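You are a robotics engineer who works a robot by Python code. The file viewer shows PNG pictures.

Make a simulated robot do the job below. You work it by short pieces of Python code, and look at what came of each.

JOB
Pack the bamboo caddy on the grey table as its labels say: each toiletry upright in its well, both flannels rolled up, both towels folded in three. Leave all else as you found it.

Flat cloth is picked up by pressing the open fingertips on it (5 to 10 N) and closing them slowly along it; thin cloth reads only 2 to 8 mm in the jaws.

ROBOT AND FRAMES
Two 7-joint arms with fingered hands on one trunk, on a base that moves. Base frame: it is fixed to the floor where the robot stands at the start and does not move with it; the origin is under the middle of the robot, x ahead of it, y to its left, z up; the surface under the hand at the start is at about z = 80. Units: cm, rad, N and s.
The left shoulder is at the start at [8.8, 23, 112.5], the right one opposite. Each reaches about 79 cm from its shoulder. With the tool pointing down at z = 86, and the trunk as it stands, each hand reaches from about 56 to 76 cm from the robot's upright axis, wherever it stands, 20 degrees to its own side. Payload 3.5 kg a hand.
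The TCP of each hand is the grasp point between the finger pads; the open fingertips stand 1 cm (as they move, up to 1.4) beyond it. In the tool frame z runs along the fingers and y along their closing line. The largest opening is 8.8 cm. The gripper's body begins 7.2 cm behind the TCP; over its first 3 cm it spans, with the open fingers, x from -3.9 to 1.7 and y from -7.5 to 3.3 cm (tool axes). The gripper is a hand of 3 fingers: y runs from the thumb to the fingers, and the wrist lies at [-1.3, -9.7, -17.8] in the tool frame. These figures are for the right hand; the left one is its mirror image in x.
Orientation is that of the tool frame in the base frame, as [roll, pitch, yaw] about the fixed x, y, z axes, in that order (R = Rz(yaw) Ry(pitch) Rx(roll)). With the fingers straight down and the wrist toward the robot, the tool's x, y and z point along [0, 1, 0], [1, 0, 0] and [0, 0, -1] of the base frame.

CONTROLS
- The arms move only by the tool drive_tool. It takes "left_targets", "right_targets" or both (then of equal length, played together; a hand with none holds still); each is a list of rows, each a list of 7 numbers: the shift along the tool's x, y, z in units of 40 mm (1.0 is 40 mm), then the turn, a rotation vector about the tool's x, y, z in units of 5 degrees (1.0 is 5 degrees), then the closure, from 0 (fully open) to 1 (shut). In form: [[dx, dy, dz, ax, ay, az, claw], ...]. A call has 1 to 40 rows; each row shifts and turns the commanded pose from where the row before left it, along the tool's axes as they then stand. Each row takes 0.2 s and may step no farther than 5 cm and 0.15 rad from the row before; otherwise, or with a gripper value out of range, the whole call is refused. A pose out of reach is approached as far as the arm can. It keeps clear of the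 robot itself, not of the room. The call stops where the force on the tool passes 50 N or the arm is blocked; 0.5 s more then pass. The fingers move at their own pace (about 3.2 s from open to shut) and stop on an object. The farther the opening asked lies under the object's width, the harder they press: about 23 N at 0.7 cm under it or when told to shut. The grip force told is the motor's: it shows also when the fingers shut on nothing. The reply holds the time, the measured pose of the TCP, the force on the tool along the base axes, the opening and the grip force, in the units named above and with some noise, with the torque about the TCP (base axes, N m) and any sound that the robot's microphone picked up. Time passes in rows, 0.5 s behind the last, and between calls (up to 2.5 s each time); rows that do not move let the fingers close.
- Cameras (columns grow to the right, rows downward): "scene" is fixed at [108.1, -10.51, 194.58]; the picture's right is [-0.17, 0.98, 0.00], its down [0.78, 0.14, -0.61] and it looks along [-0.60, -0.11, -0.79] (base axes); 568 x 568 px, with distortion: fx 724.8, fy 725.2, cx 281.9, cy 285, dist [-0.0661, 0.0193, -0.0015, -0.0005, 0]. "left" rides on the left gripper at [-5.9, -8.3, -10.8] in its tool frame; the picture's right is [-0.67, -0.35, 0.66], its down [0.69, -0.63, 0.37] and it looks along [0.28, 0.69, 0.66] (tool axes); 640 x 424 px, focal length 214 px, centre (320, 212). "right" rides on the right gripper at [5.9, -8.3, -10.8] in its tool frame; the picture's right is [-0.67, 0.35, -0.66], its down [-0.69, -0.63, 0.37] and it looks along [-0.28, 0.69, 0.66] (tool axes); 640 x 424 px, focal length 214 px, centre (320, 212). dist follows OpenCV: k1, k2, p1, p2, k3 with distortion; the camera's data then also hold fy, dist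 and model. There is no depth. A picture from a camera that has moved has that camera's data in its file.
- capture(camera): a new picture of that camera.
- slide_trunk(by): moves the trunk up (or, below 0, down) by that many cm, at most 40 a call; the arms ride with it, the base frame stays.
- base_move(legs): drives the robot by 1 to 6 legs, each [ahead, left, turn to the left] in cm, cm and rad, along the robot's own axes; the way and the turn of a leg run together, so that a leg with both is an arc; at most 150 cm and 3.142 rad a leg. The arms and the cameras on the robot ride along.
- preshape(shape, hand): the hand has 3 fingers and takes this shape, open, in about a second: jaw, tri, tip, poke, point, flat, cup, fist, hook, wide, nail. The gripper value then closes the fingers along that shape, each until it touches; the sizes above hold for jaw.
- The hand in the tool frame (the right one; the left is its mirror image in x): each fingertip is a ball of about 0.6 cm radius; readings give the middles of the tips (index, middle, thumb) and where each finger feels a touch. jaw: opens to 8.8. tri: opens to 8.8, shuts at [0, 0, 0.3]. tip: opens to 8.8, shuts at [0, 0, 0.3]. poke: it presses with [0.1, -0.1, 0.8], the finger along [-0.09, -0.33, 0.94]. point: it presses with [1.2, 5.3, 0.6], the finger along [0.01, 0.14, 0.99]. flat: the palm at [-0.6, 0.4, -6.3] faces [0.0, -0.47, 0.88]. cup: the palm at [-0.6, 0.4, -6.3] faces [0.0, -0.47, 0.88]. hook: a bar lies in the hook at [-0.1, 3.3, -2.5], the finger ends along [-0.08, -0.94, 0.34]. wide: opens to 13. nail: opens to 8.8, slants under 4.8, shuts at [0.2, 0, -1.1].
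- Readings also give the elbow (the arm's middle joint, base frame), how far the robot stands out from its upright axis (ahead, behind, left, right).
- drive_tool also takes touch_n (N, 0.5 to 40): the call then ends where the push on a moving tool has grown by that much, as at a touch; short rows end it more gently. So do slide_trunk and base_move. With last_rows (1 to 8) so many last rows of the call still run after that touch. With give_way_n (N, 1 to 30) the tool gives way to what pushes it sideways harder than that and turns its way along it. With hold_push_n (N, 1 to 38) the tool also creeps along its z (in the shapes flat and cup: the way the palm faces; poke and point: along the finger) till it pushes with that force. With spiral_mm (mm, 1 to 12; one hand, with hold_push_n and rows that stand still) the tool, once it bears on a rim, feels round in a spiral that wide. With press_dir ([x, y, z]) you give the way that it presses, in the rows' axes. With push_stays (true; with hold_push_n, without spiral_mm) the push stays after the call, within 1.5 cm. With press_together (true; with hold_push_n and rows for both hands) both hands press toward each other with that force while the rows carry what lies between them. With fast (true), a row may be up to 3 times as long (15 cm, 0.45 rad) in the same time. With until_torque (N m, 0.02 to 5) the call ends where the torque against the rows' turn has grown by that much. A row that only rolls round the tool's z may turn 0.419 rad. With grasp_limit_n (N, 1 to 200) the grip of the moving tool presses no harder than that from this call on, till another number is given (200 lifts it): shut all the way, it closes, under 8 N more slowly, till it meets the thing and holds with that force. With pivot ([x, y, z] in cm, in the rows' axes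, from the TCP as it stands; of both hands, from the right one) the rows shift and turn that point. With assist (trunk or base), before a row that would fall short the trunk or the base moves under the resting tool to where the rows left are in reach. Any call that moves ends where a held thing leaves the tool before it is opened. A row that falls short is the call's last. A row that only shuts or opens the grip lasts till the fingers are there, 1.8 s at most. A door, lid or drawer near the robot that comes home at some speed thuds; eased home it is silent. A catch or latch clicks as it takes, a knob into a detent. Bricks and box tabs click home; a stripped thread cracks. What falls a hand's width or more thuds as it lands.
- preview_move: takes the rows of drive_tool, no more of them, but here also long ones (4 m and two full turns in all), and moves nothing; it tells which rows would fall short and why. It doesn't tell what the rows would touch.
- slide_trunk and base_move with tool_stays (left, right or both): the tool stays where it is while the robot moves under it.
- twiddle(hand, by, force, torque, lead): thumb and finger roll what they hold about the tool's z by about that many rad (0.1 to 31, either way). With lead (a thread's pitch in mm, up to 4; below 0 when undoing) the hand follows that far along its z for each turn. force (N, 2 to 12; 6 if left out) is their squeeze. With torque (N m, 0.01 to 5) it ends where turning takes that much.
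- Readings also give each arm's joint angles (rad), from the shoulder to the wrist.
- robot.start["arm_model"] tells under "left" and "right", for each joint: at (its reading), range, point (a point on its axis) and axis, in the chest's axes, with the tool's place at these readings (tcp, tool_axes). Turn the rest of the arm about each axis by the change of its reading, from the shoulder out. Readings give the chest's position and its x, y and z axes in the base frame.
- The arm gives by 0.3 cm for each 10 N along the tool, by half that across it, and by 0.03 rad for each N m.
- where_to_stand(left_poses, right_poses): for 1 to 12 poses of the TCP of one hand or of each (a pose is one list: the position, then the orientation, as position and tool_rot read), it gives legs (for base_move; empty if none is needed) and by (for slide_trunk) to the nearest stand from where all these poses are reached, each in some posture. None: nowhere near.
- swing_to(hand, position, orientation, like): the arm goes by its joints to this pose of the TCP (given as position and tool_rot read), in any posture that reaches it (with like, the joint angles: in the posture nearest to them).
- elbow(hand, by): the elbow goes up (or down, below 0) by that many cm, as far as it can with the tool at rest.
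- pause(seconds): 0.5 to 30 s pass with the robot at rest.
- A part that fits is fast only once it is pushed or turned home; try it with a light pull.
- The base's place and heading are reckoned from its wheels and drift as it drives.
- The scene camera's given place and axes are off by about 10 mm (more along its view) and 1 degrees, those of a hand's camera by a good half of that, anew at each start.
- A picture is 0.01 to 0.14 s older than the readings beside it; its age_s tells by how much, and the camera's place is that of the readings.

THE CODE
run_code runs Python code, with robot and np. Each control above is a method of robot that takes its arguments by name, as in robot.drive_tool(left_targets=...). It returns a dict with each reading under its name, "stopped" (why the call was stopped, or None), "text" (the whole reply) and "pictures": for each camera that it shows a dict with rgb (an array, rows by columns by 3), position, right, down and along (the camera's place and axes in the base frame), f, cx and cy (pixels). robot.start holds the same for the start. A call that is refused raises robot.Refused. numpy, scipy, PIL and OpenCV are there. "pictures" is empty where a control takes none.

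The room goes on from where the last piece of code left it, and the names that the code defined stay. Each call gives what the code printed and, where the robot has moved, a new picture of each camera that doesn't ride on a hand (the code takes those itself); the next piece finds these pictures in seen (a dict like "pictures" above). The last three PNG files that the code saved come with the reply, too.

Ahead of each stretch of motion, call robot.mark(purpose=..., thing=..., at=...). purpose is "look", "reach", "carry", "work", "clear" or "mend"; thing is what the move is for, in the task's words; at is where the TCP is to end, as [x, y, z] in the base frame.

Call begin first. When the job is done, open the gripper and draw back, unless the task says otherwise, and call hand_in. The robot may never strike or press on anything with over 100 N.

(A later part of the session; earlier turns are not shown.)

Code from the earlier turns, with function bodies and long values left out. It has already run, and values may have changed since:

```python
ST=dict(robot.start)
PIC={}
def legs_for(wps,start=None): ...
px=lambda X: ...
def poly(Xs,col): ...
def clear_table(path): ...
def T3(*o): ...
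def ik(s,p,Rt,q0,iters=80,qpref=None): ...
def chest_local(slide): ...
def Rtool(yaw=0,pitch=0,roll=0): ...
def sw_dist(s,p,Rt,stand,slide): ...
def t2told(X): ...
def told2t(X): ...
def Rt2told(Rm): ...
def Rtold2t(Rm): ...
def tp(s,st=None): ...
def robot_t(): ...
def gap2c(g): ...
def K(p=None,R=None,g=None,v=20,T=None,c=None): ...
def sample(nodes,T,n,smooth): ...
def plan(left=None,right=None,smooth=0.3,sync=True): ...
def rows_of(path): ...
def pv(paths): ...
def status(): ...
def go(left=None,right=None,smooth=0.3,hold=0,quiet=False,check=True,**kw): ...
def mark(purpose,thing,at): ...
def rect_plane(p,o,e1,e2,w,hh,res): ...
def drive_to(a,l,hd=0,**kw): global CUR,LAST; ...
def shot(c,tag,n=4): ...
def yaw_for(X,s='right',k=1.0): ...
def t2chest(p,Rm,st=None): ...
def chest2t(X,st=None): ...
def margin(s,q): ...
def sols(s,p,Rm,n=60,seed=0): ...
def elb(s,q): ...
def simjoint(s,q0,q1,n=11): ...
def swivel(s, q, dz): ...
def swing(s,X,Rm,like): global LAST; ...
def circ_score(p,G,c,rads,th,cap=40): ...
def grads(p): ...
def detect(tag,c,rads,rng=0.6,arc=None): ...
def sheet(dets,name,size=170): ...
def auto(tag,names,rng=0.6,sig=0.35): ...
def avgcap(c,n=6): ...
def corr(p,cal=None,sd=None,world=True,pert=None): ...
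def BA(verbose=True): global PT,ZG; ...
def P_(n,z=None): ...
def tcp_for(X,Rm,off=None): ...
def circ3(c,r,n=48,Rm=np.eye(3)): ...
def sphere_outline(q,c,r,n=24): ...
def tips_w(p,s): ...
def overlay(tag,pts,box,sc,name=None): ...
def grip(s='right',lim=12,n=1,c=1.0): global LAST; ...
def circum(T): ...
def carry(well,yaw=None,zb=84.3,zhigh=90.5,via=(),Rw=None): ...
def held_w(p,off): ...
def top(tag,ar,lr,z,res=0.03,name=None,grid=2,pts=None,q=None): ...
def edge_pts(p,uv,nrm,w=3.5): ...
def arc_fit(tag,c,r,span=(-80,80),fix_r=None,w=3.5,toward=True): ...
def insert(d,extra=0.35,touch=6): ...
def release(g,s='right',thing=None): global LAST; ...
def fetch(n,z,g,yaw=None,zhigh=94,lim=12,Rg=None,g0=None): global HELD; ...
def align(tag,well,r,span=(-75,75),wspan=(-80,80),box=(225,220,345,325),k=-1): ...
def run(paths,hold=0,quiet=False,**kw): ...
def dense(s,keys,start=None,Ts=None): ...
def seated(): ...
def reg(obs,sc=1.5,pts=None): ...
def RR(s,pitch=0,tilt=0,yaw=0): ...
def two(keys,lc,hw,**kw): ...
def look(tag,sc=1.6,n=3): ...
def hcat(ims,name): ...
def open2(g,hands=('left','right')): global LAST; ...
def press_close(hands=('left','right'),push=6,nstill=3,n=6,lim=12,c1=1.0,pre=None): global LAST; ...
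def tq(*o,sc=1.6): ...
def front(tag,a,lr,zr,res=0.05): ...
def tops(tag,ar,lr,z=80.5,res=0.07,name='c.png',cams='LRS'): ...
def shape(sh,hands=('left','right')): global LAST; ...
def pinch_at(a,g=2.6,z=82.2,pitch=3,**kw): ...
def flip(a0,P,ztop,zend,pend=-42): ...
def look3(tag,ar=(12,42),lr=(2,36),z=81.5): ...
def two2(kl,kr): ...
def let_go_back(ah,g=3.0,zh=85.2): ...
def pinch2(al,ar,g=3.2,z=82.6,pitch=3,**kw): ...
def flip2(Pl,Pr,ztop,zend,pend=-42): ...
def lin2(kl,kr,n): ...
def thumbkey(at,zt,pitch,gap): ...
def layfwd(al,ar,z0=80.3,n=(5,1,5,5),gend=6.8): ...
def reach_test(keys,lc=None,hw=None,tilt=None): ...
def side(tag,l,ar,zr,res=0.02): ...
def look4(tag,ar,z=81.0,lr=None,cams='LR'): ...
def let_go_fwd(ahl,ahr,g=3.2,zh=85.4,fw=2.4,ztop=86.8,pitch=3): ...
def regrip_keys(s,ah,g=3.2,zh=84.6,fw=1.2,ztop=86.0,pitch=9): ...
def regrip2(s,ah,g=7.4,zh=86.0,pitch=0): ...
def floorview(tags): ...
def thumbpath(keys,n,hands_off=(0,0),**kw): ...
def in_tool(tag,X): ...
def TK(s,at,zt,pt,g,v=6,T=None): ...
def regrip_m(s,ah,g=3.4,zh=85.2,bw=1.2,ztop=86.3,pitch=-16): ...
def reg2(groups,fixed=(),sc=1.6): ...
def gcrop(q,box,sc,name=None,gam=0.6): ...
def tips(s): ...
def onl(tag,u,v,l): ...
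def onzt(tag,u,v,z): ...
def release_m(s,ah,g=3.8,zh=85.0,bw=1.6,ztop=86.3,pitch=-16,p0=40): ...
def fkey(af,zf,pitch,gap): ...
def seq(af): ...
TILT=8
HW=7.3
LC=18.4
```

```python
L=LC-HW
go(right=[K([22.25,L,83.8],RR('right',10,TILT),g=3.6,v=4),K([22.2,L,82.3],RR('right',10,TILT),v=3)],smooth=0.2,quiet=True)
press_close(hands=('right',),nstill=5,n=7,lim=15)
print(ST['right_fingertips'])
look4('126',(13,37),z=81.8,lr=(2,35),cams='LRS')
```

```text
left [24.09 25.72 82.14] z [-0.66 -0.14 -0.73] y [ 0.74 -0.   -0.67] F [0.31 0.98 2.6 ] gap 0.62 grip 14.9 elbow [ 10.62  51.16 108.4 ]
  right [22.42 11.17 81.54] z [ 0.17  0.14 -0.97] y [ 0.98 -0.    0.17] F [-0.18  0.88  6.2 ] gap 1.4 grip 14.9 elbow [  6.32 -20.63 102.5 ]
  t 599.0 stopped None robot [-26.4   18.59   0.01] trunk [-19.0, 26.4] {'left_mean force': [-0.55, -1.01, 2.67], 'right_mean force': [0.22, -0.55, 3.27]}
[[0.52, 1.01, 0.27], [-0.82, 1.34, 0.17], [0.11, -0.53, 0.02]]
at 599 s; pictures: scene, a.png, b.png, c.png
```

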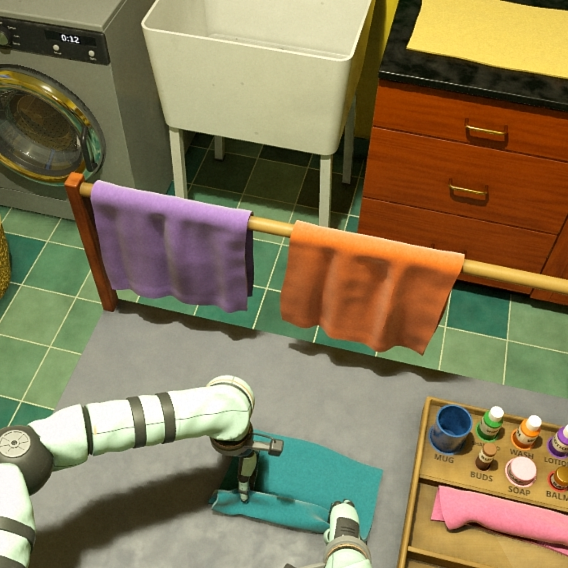

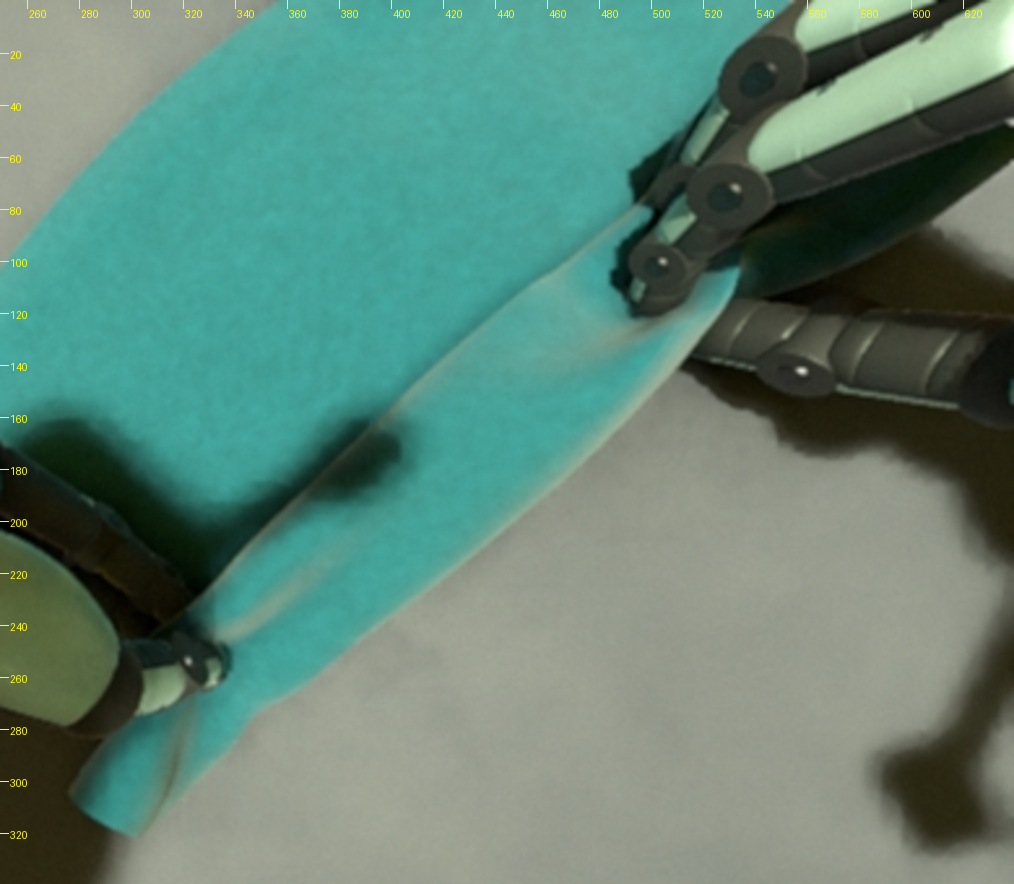

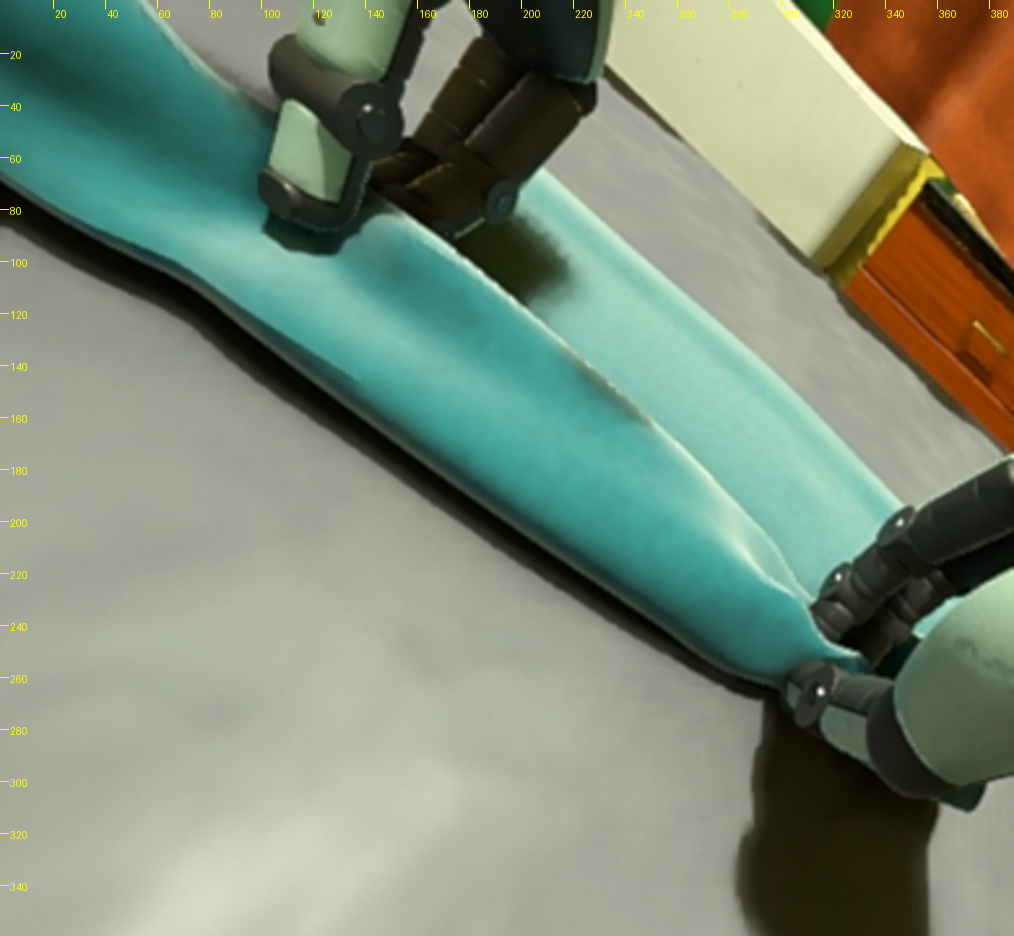

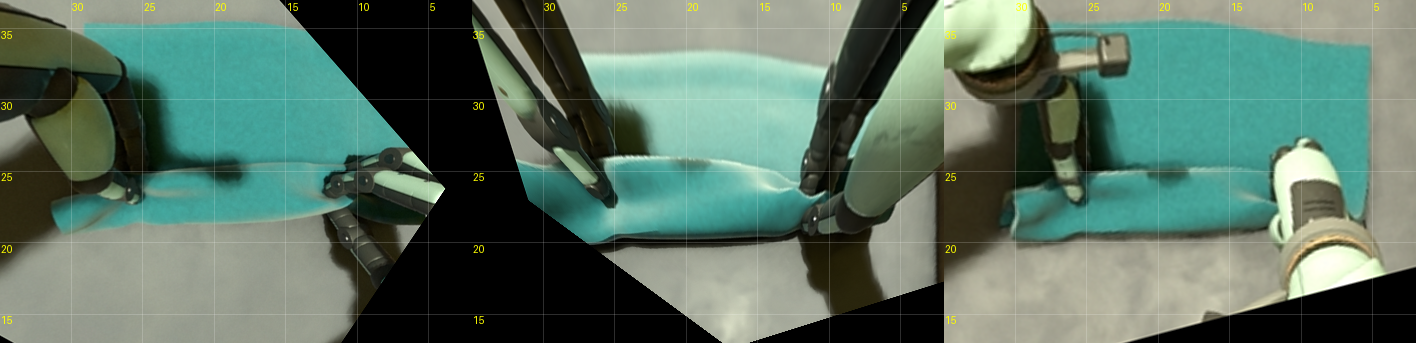

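```python
L=LC+HW
go(left=[K([24.5,L,82.6],RR('left',-42,TILT),v=2.5),K([25.6,L,82.4],RR('left',-42,TILT),v=2.5)],smooth=0.2,quiet=True)
go(left=regrip_keys('left',22.7,g=3.6,zh=84.4,fw=1.5,ztop=86.0,pitch=10),smooth=0.25,hold=1)
look4('127',(13,37),z=81.8,lr=(2,35),cams='LRS');print(tips('left'))
```

```text
left [22.66 25.7  84.41] z [ 0.18 -0.14 -0.97] y [0.98 0.   0.18] F [-1.84 -1.5   1.3 ] gap 3.36 grip 0.1 elbow [  8.13  56.88 108.1 ]
  right [22.42 11.18 81.54] z [ 0.17  0.14 -0.98] y [ 0.98 -0.    0.18] F [-0.59  0.9   6.1 ] gap 1.37 grip 14.5 elbow [  6.42 -20.61 102.4 ]
  t 603.9 stopped None robot [-26.4   18.59   0.01] trunk [-19.0, 26.4] {}
[[25.1  25.11 84.54]
 [25.03 26.54 84.3 ]
 [20.41 25.59 83.64]]
at 604 s; pictures: scene, a.png, b.png, c.png
```

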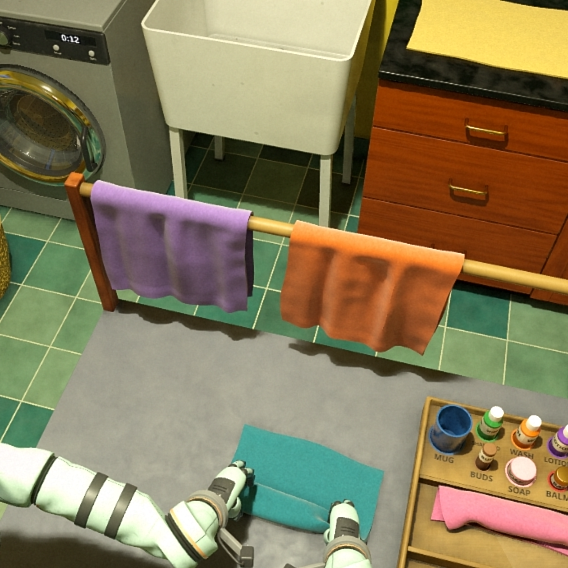

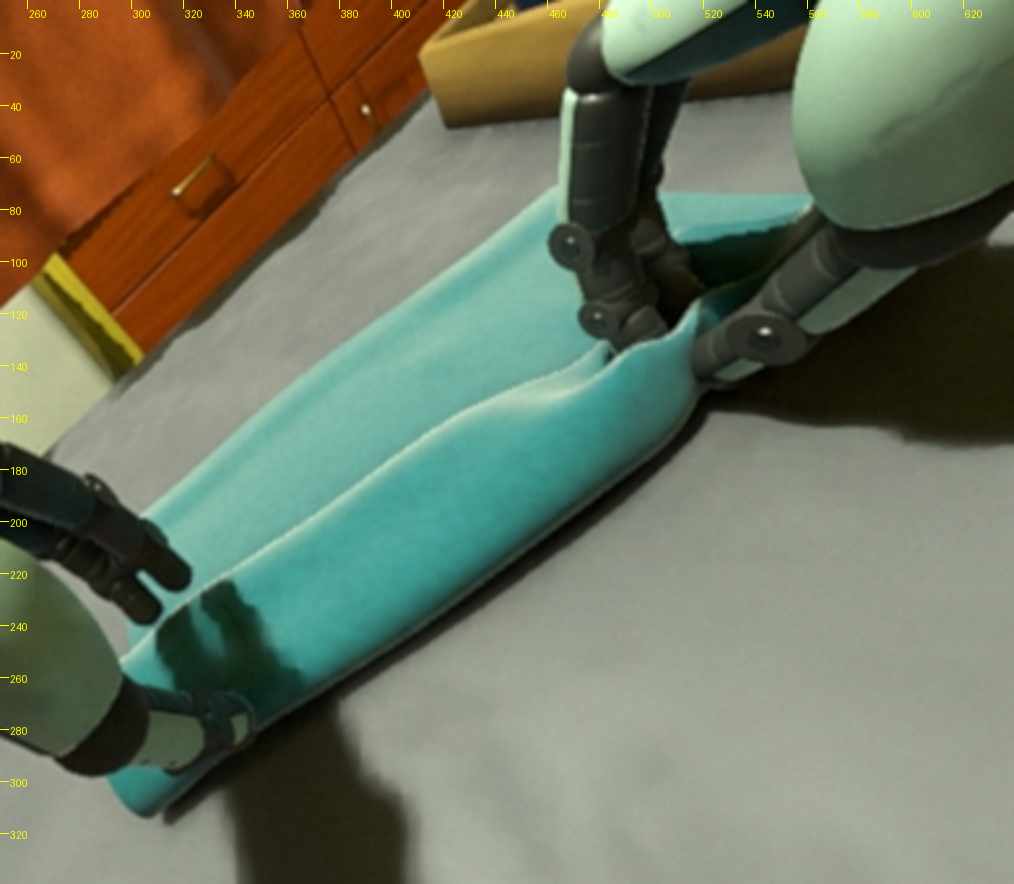

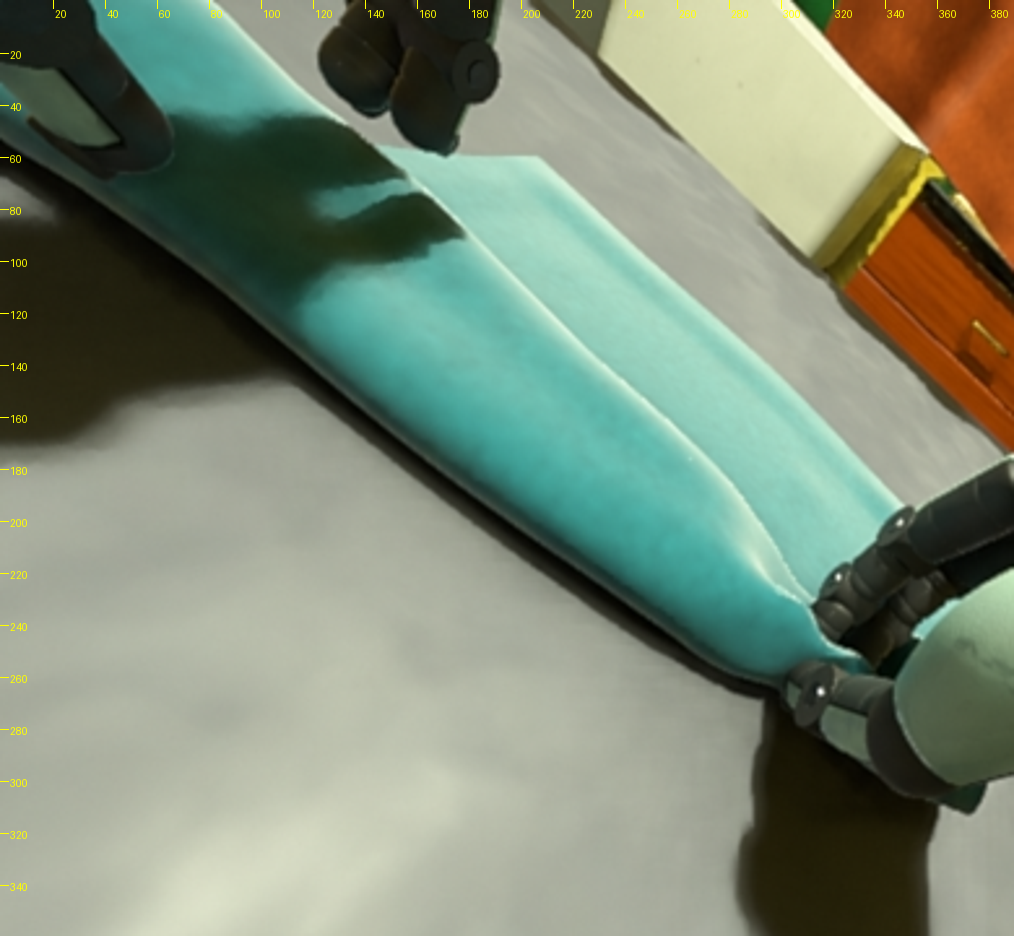

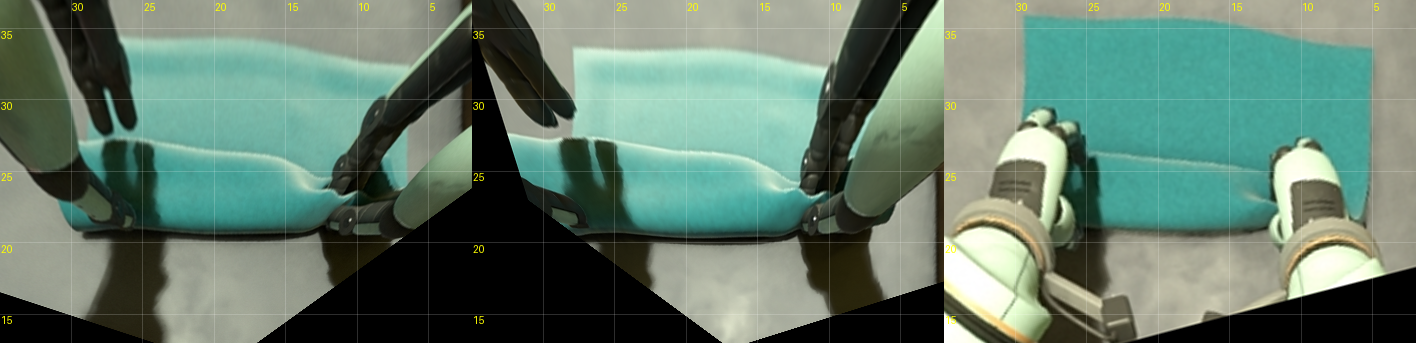

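```python
go(left=[K([22.55,L,83.6],RR('left',10,TILT),g=3.8,v=3),K([22.5,L,82.3],RR('left',10,TILT),v=3)],smooth=0.2,quiet=True)
press_close(hands=('left',),nstill=5,n=7,lim=15)
print(ST['left_fingertips'])
look4('128',(13,37),z=81.8,lr=(2,35),cams='LRS')
```

```text
left [22.79 25.51 81.49] z [ 0.17 -0.14 -0.98] y [0.98 0.   0.18] F [ 0.77 -1.27  7.3 ] gap 1.15 grip 15.2 elbow [  7.89  56.52 105.9 ]
  right [22.4  11.17 81.55] z [ 0.17  0.14 -0.97] y [ 0.98 -0.    0.17] F [-0.28  1.37  5.8 ] gap 1.37 grip 15.2 elbow [  6.42 -20.61 102.4 ]
  t 609.9 stopped None robot [-26.4   18.59   0.01] trunk [-19.0, 26.4] {'left_mean force': [-0.18, 0.25, 4.29], 'right_mean force': [0.17, -1.05, 5.92]}
[[-0.41, 0.97, 0.2], [0.87, 1.24, 0.24], [-0.16, -0.61, 0.07]]
at 610 s; pictures: scene, a.png, b.png, c.png
```

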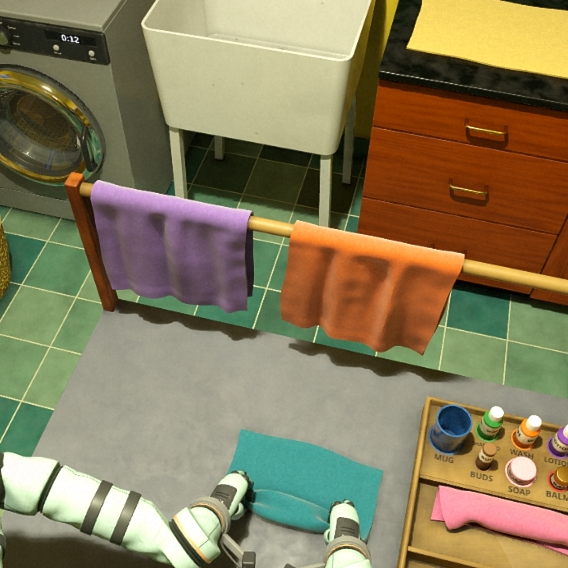

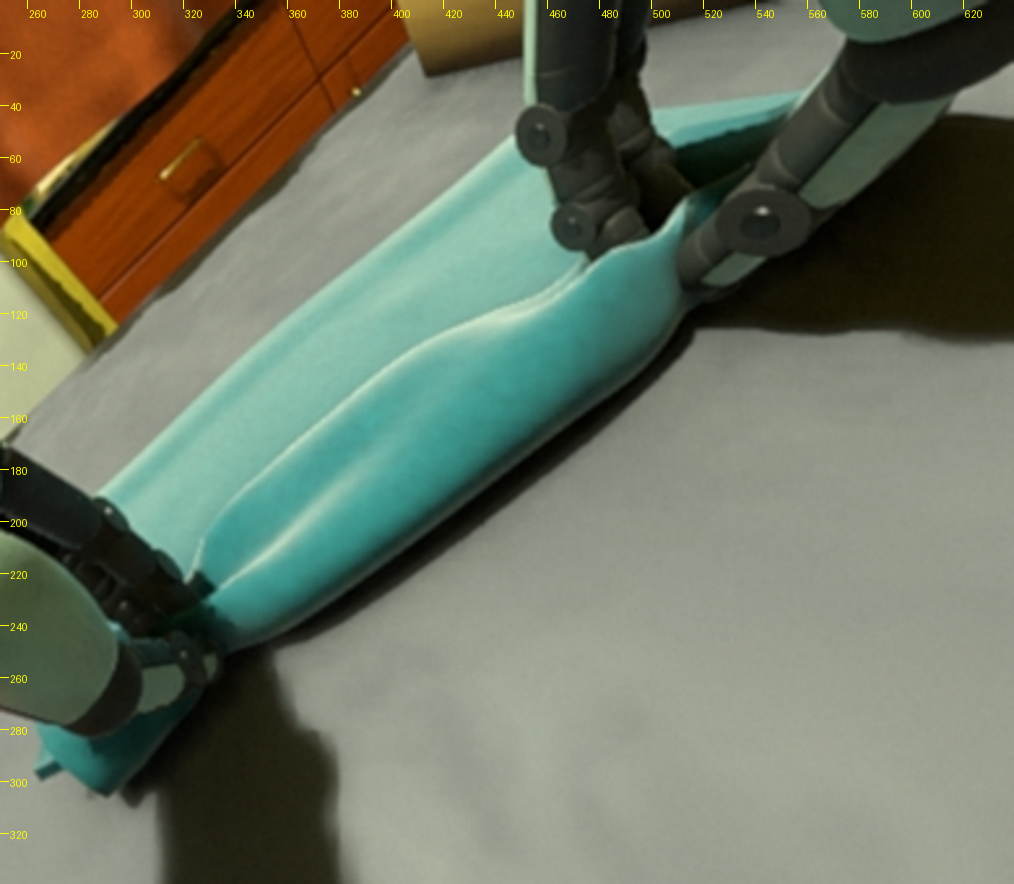

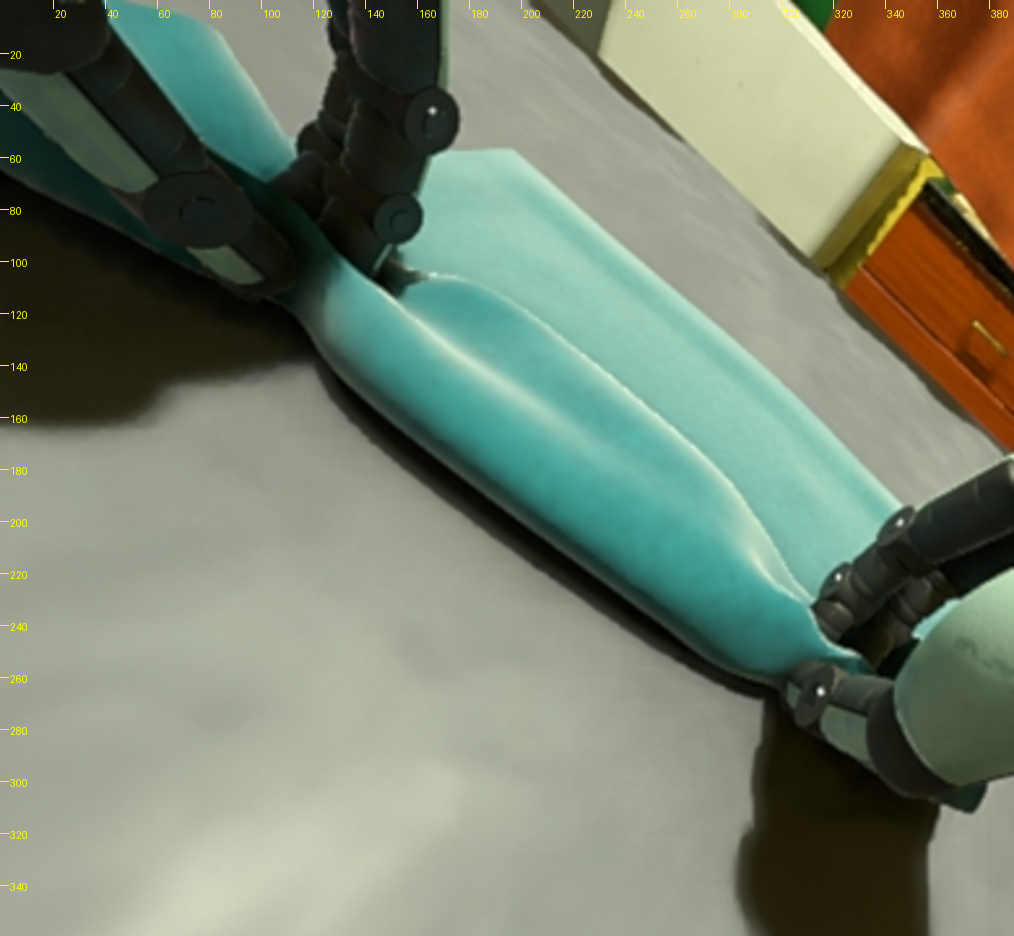

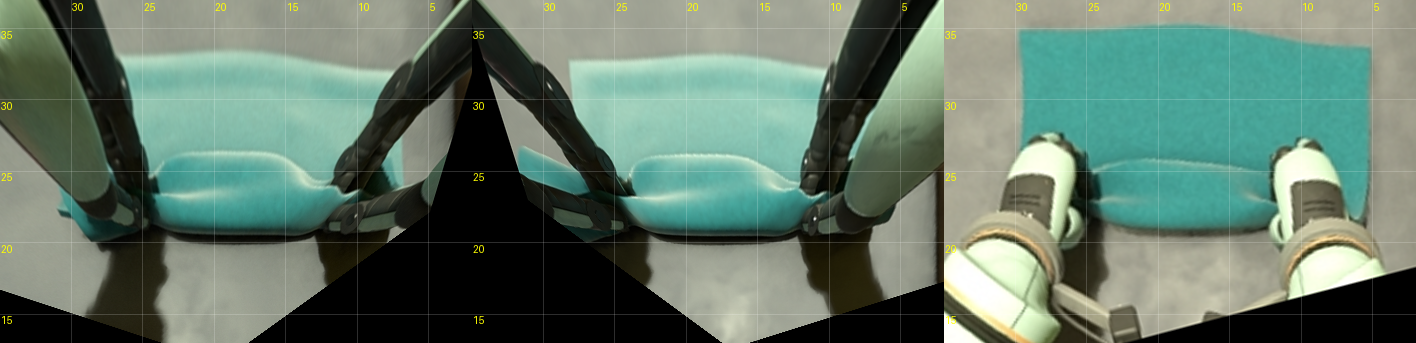

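```python
mark('work','teal flannel',[28.6,LC,82.7])
flip2(28.8,28.5,83.8,82.5,pend=-42)
look4('129',(18,40),z=82.0,lr=(2,35),cams='LRS');print(ST['left_fingertips'],ST['right_fingertips'])
```

```text
left [28.72 25.68 82.64] z [-0.66 -0.14 -0.73] y [ 0.74 -0.   -0.67] F [-0.65  0.17  3.  ] gap 0.59 grip 15.2 elbow [ 11.61  47.79 108.6 ]
  right [28.49 11.09 82.57] z [-0.66  0.14 -0.74] y [ 0.74 -0.   -0.67] F [-2.26  1.58  3.  ] gap 0.81 grip 15.0 elbow [ 11.31 -11.56 106.6 ]
  t 612.9 stopped None robot [-26.4   18.59   0.01] trunk [-19.0, 26.4] {}
[[-0.43, 0.69, 0.3], [0.87, 0.81, 0.11], [0.02, -0.69, 0.21]] [[0.35, 0.76, 0.18], [-0.97, 0.85, 0.17], [0.01, -0.75, 0.26]]
at 613 s; pictures: scene, a.png, b.png, c.png
```

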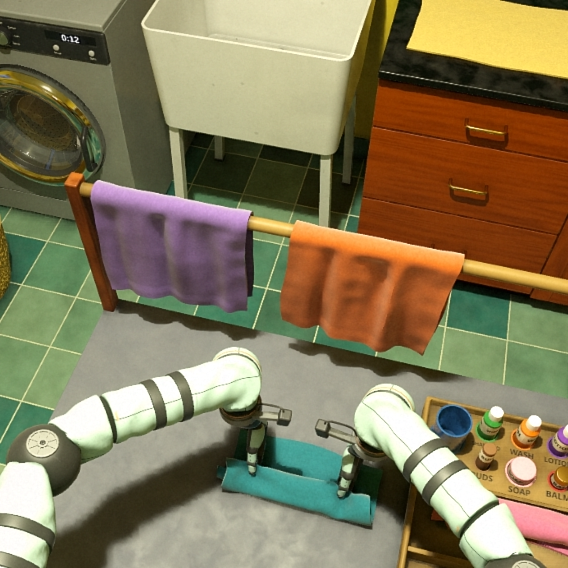

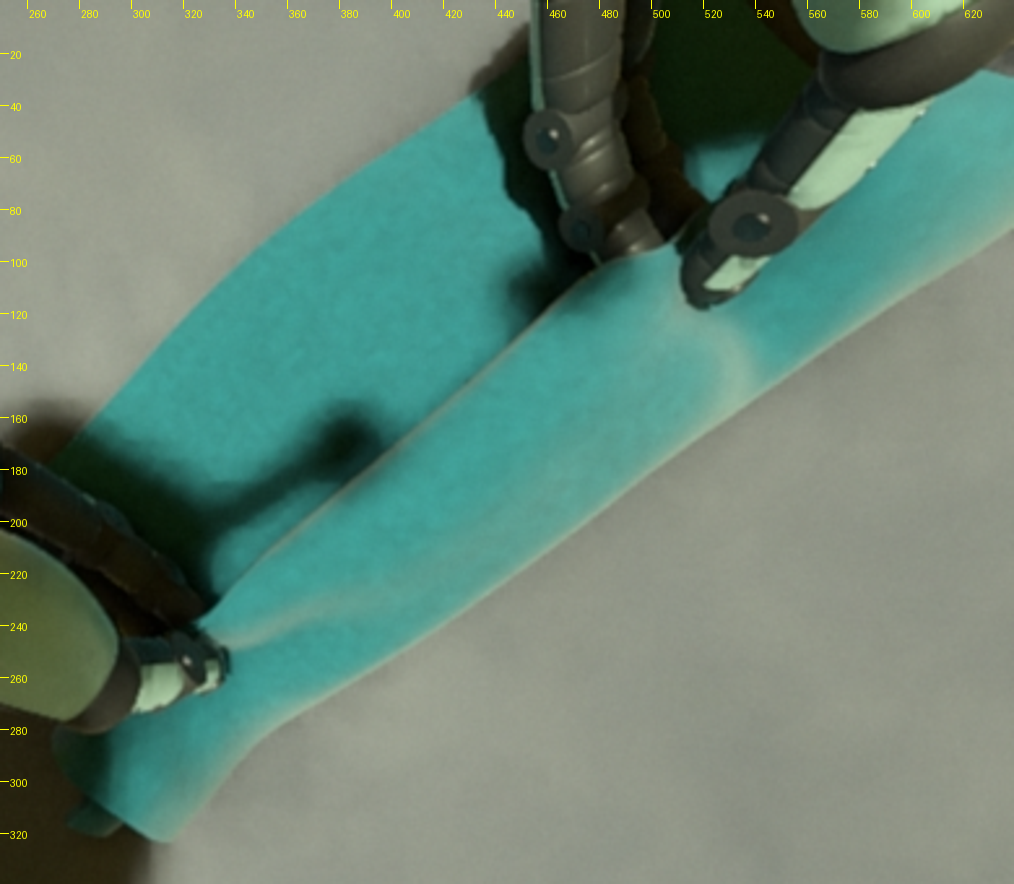

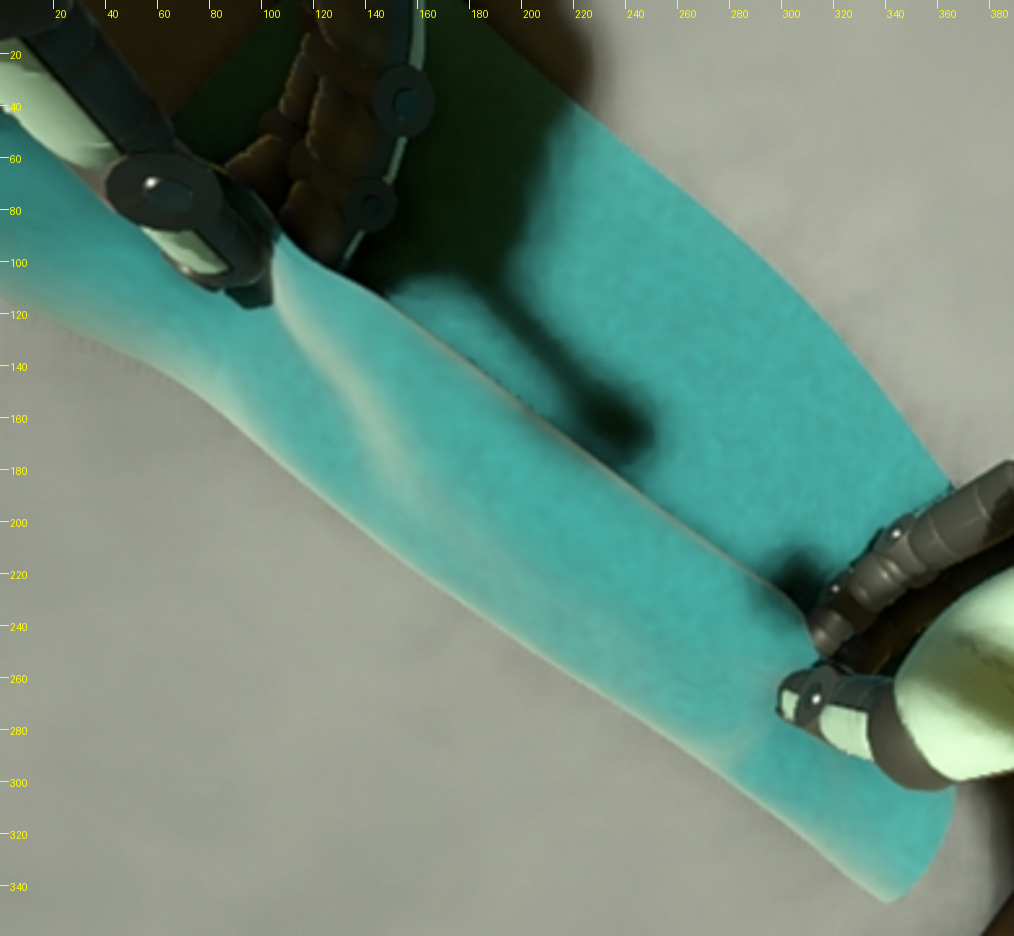

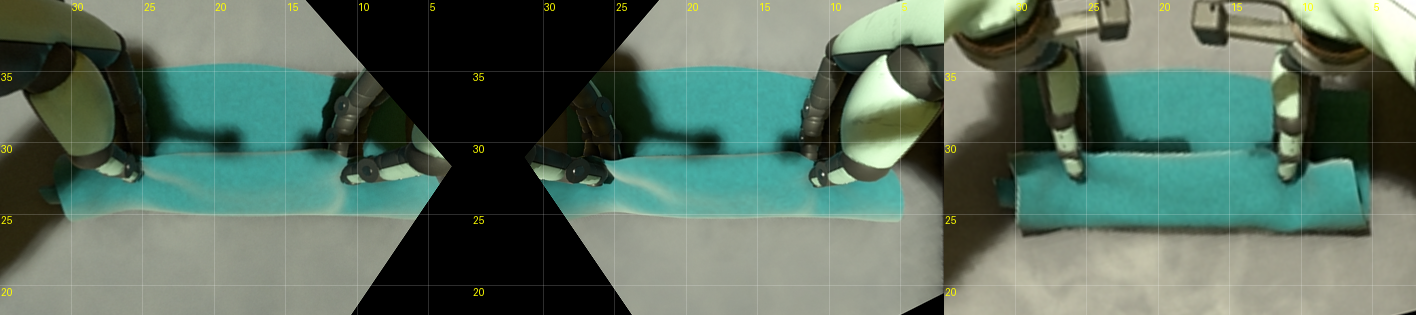

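```python
mark('reach','teal flannel',[25.9,LC,84.8])
go(left=regrip_keys('left',25.9,g=3.9,zh=84.9,fw=1.6,ztop=86.5,pitch=11),right=regrip_keys('right',25.8,g=3.9,zh=84.9,fw=1.6,ztop=86.5,pitch=11),smooth=0.25,hold=1)
look4('130',(18,40),z=82.0,lr=(2,35),cams='LRS');print(tips('left'),tips('right'))
```

```text
left [25.89 25.72 84.86] z [ 0.19 -0.14 -0.97] y [ 0.98 -0.    0.19] F [ 1.16 -0.68  2.8 ] gap 3.89 grip 0.0 elbow [  8.64  56.37 109.6 ]
  right [25.75 11.07 84.64] z [ 0.18  0.14 -0.97] y [ 0.98 -0.01  0.19] F [-0.31  0.04  2.9 ] gap 3.78 grip 0.0 elbow [  7.49 -20.39 105.5 ]
  t 616.7 stopped None robot [-26.4   18.59   0.01] trunk [-19.0, 26.4] {}
[[28.45 25.22 85.09]
 [28.62 26.61 84.95]
 [23.37 25.73 84.2 ]] [[28.25 11.68 84.8 ]
 [28.33 10.22 84.68]
 [23.3  11.09 83.83]]
at 617 s; pictures: scene, a.png, b.png, c.png
```

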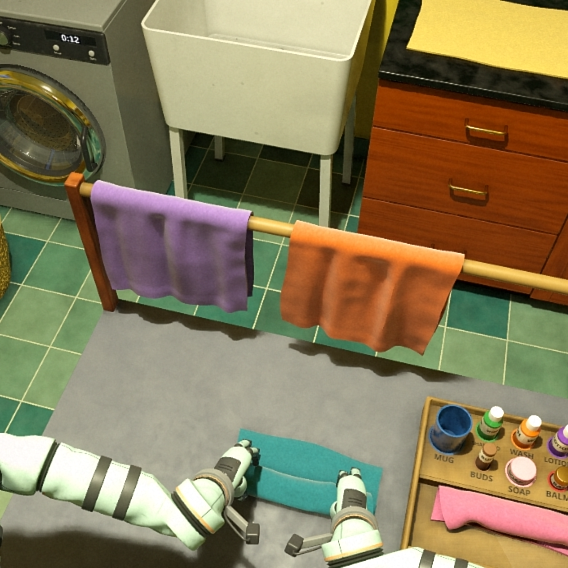

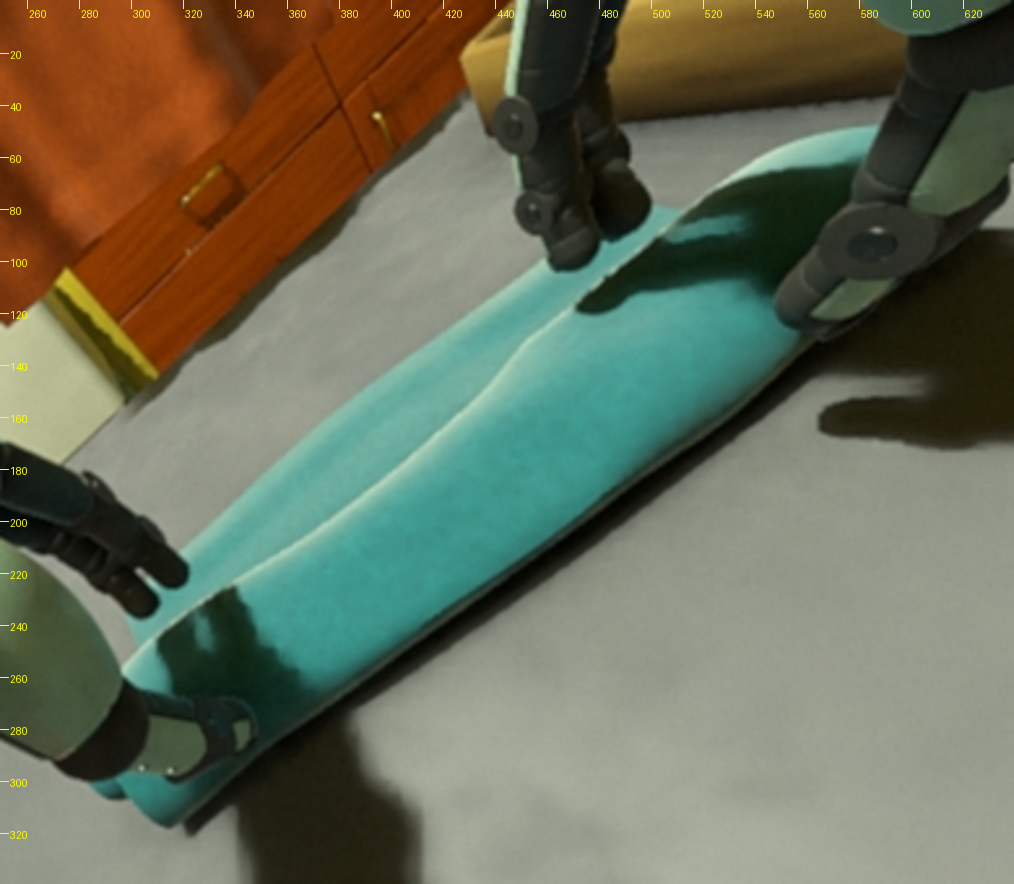

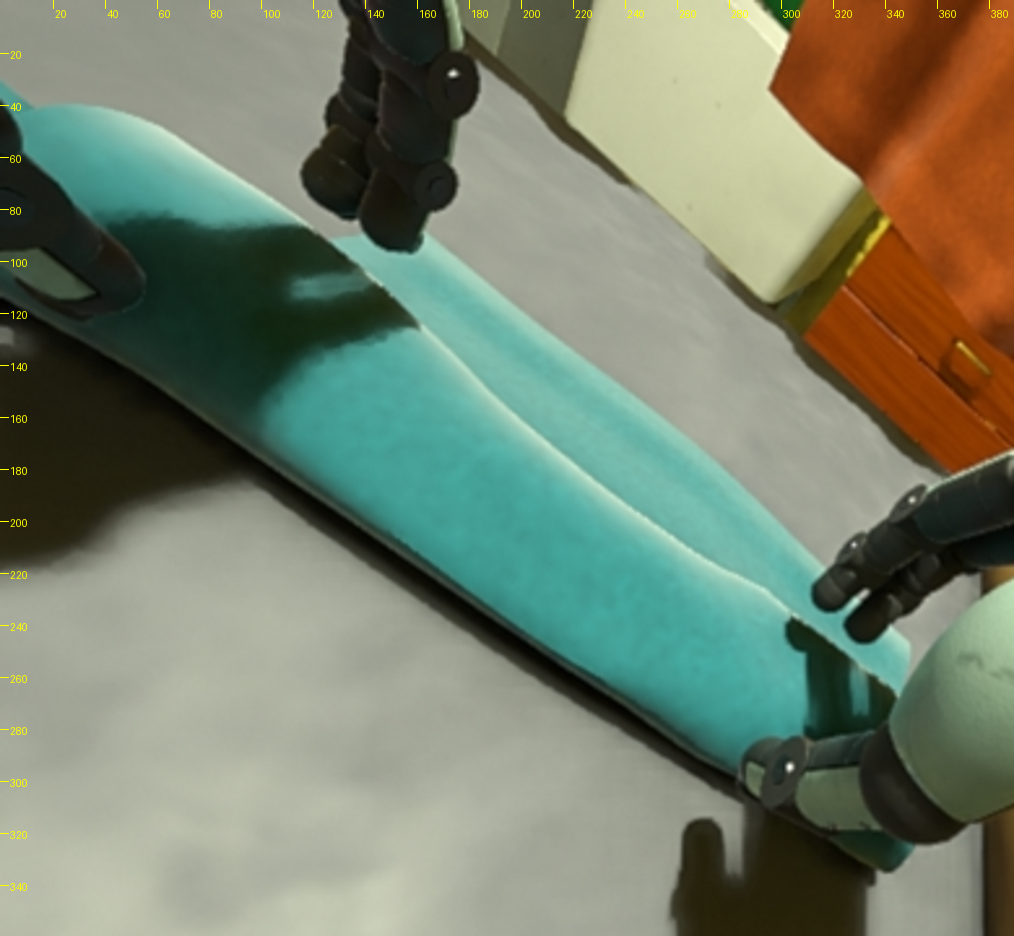

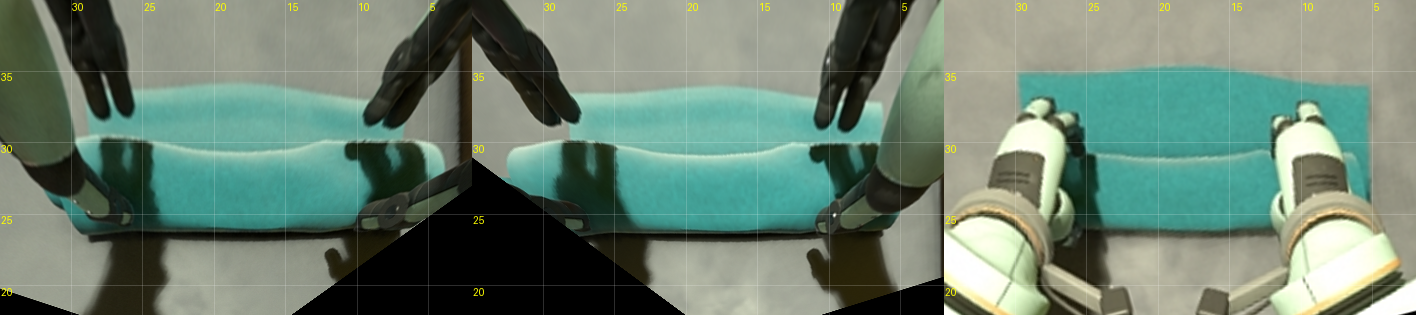

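```python
go(**two2([(25.5,83.9,11,4.0,3.5),(25.45,82.5,11,4.0,3)],[(25.45,83.9,11,4.0,3.5),(25.4,82.5,11,4.0,3)]),smooth=0.2,quiet=True)
press_close(nstill=5,n=7,lim=15)
look4('131',(18,40),z=82.0,lr=(2,35),cams='LRS');print(ST['left_fingertips'],ST['right_fingertips'])
```

```text
left [25.78 25.51 81.5 ] z [ 0.19 -0.14 -0.97] y [0.98 0.   0.19] F [ 0.22 -1.08  6.8 ] gap 1.46 grip 14.7 elbow [  8.54  55.84 107.  ]
  right [25.63 11.23 81.73] z [ 0.2   0.14 -0.97] y [0.98 0.01 0.2 ] F [-0.06  0.8   7.1 ] gap 1.32 grip 15.3 elbow [  7.12 -20.06 103.4 ]
  t 624.0 stopped None robot [-26.4   18.59   0.01] trunk [-19.0, 26.4] {'left_mean force': [0.94, 0.54, 3.74], 'right_mean force': [0.49, -0.32, 4.19]}
[[-0.49, 1.28, 0.3], [0.93, 1.41, 0.18], [-0.13, -0.56, -0.01]] [[0.49, 1.23, 0.28], [-1.0, 1.29, 0.2], [0.19, -0.65, 0.1]]
at 624 s; pictures: scene, a.png, b.png, c.png
```

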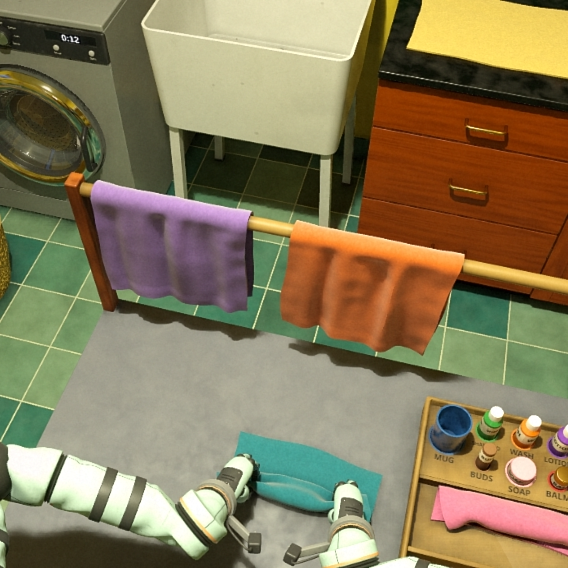

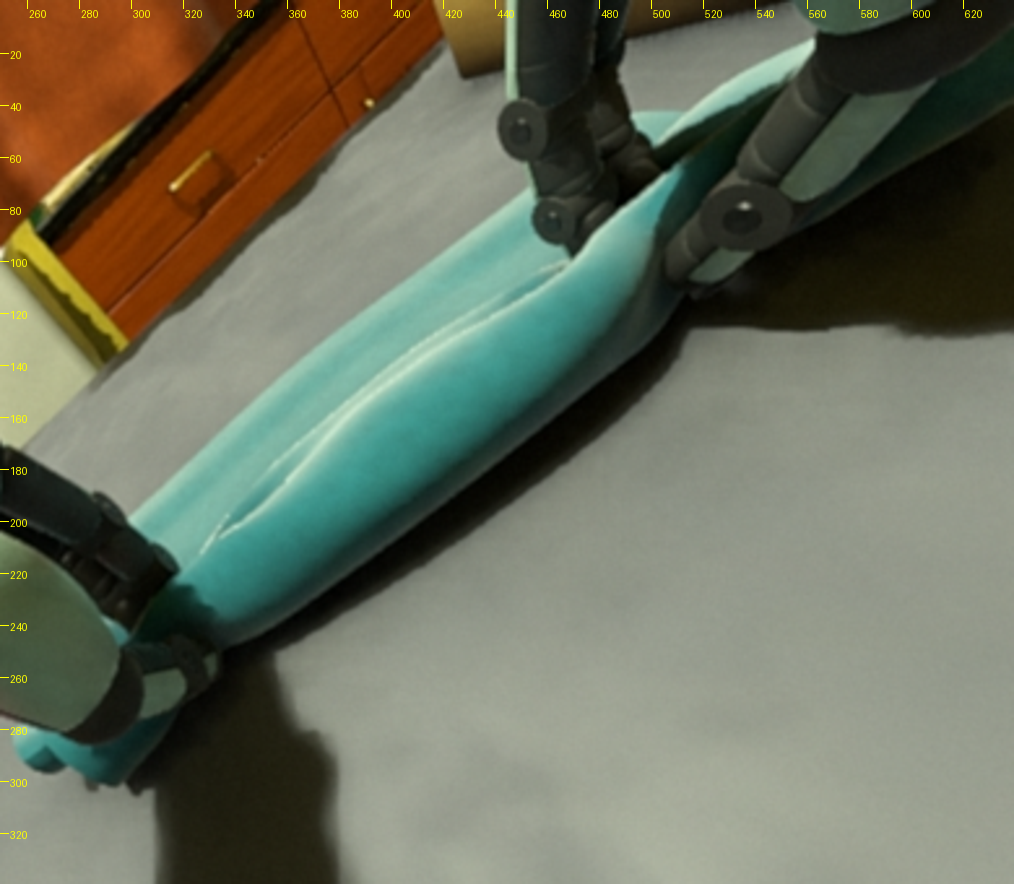

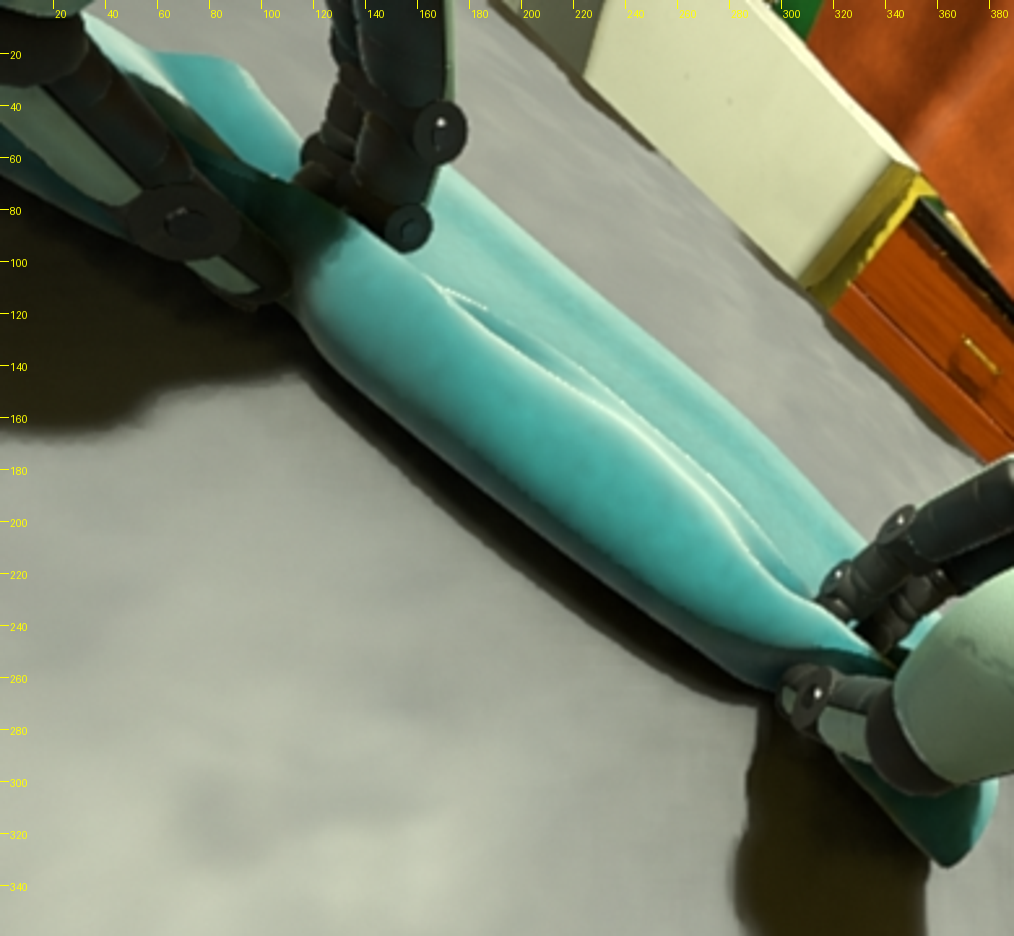

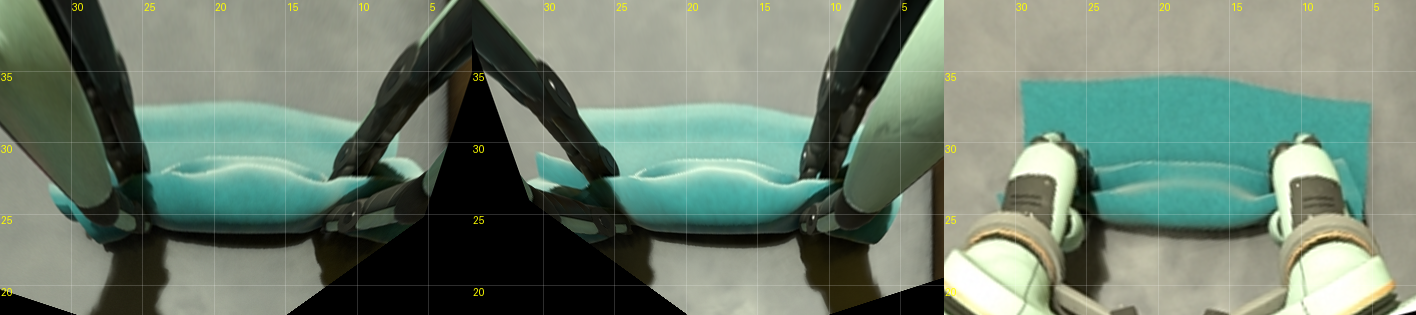

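```python
mark('carry','teal flannel',[27.5,LC,96.5])
go(**two2([(26.5,84.2,2,0,4),(27.6,87,-5,0,6),(27.6,96.5,-6,0,9)],[(26.4,84.2,2,0,4),(27.6,87,-5,0,6),(27.6,96.5,-6,0,9)]),smooth=0.3,hold=1)
look('132',n=6)
gcrop(PIC['S132'],(190,380,430,568),4.5,'c.png',gam=0.8)
gcrop(PIC['L132'],(200,0,640,424),2.2,'a.png',0.7);gcrop(PIC['R132'],(0,0,440,424),2.2,'b.png',0.7)
```

```text
left [27.58 25.74 96.22] z [-0.1  -0.14 -0.98] y [ 0.99 -0.   -0.1 ] F [-0.44 -3.35  0.9 ] gap 1.01 grip 14.8 elbow [  8.25  55.78 118.7 ]
  right [27.7  11.09 96.27] z [-0.1   0.14 -0.99] y [ 0.99 -0.   -0.1 ] F [-1.09  2.84  0.8 ] gap 0.87 grip 15.1 elbow [  8.78 -19.21 114.8 ]
  t 627.0 stopped None robot [-26.4   18.59   0.01] trunk [-19.0, 26.4] {}
at 630 s; pictures: scene, c.png, a.png, b.png
```

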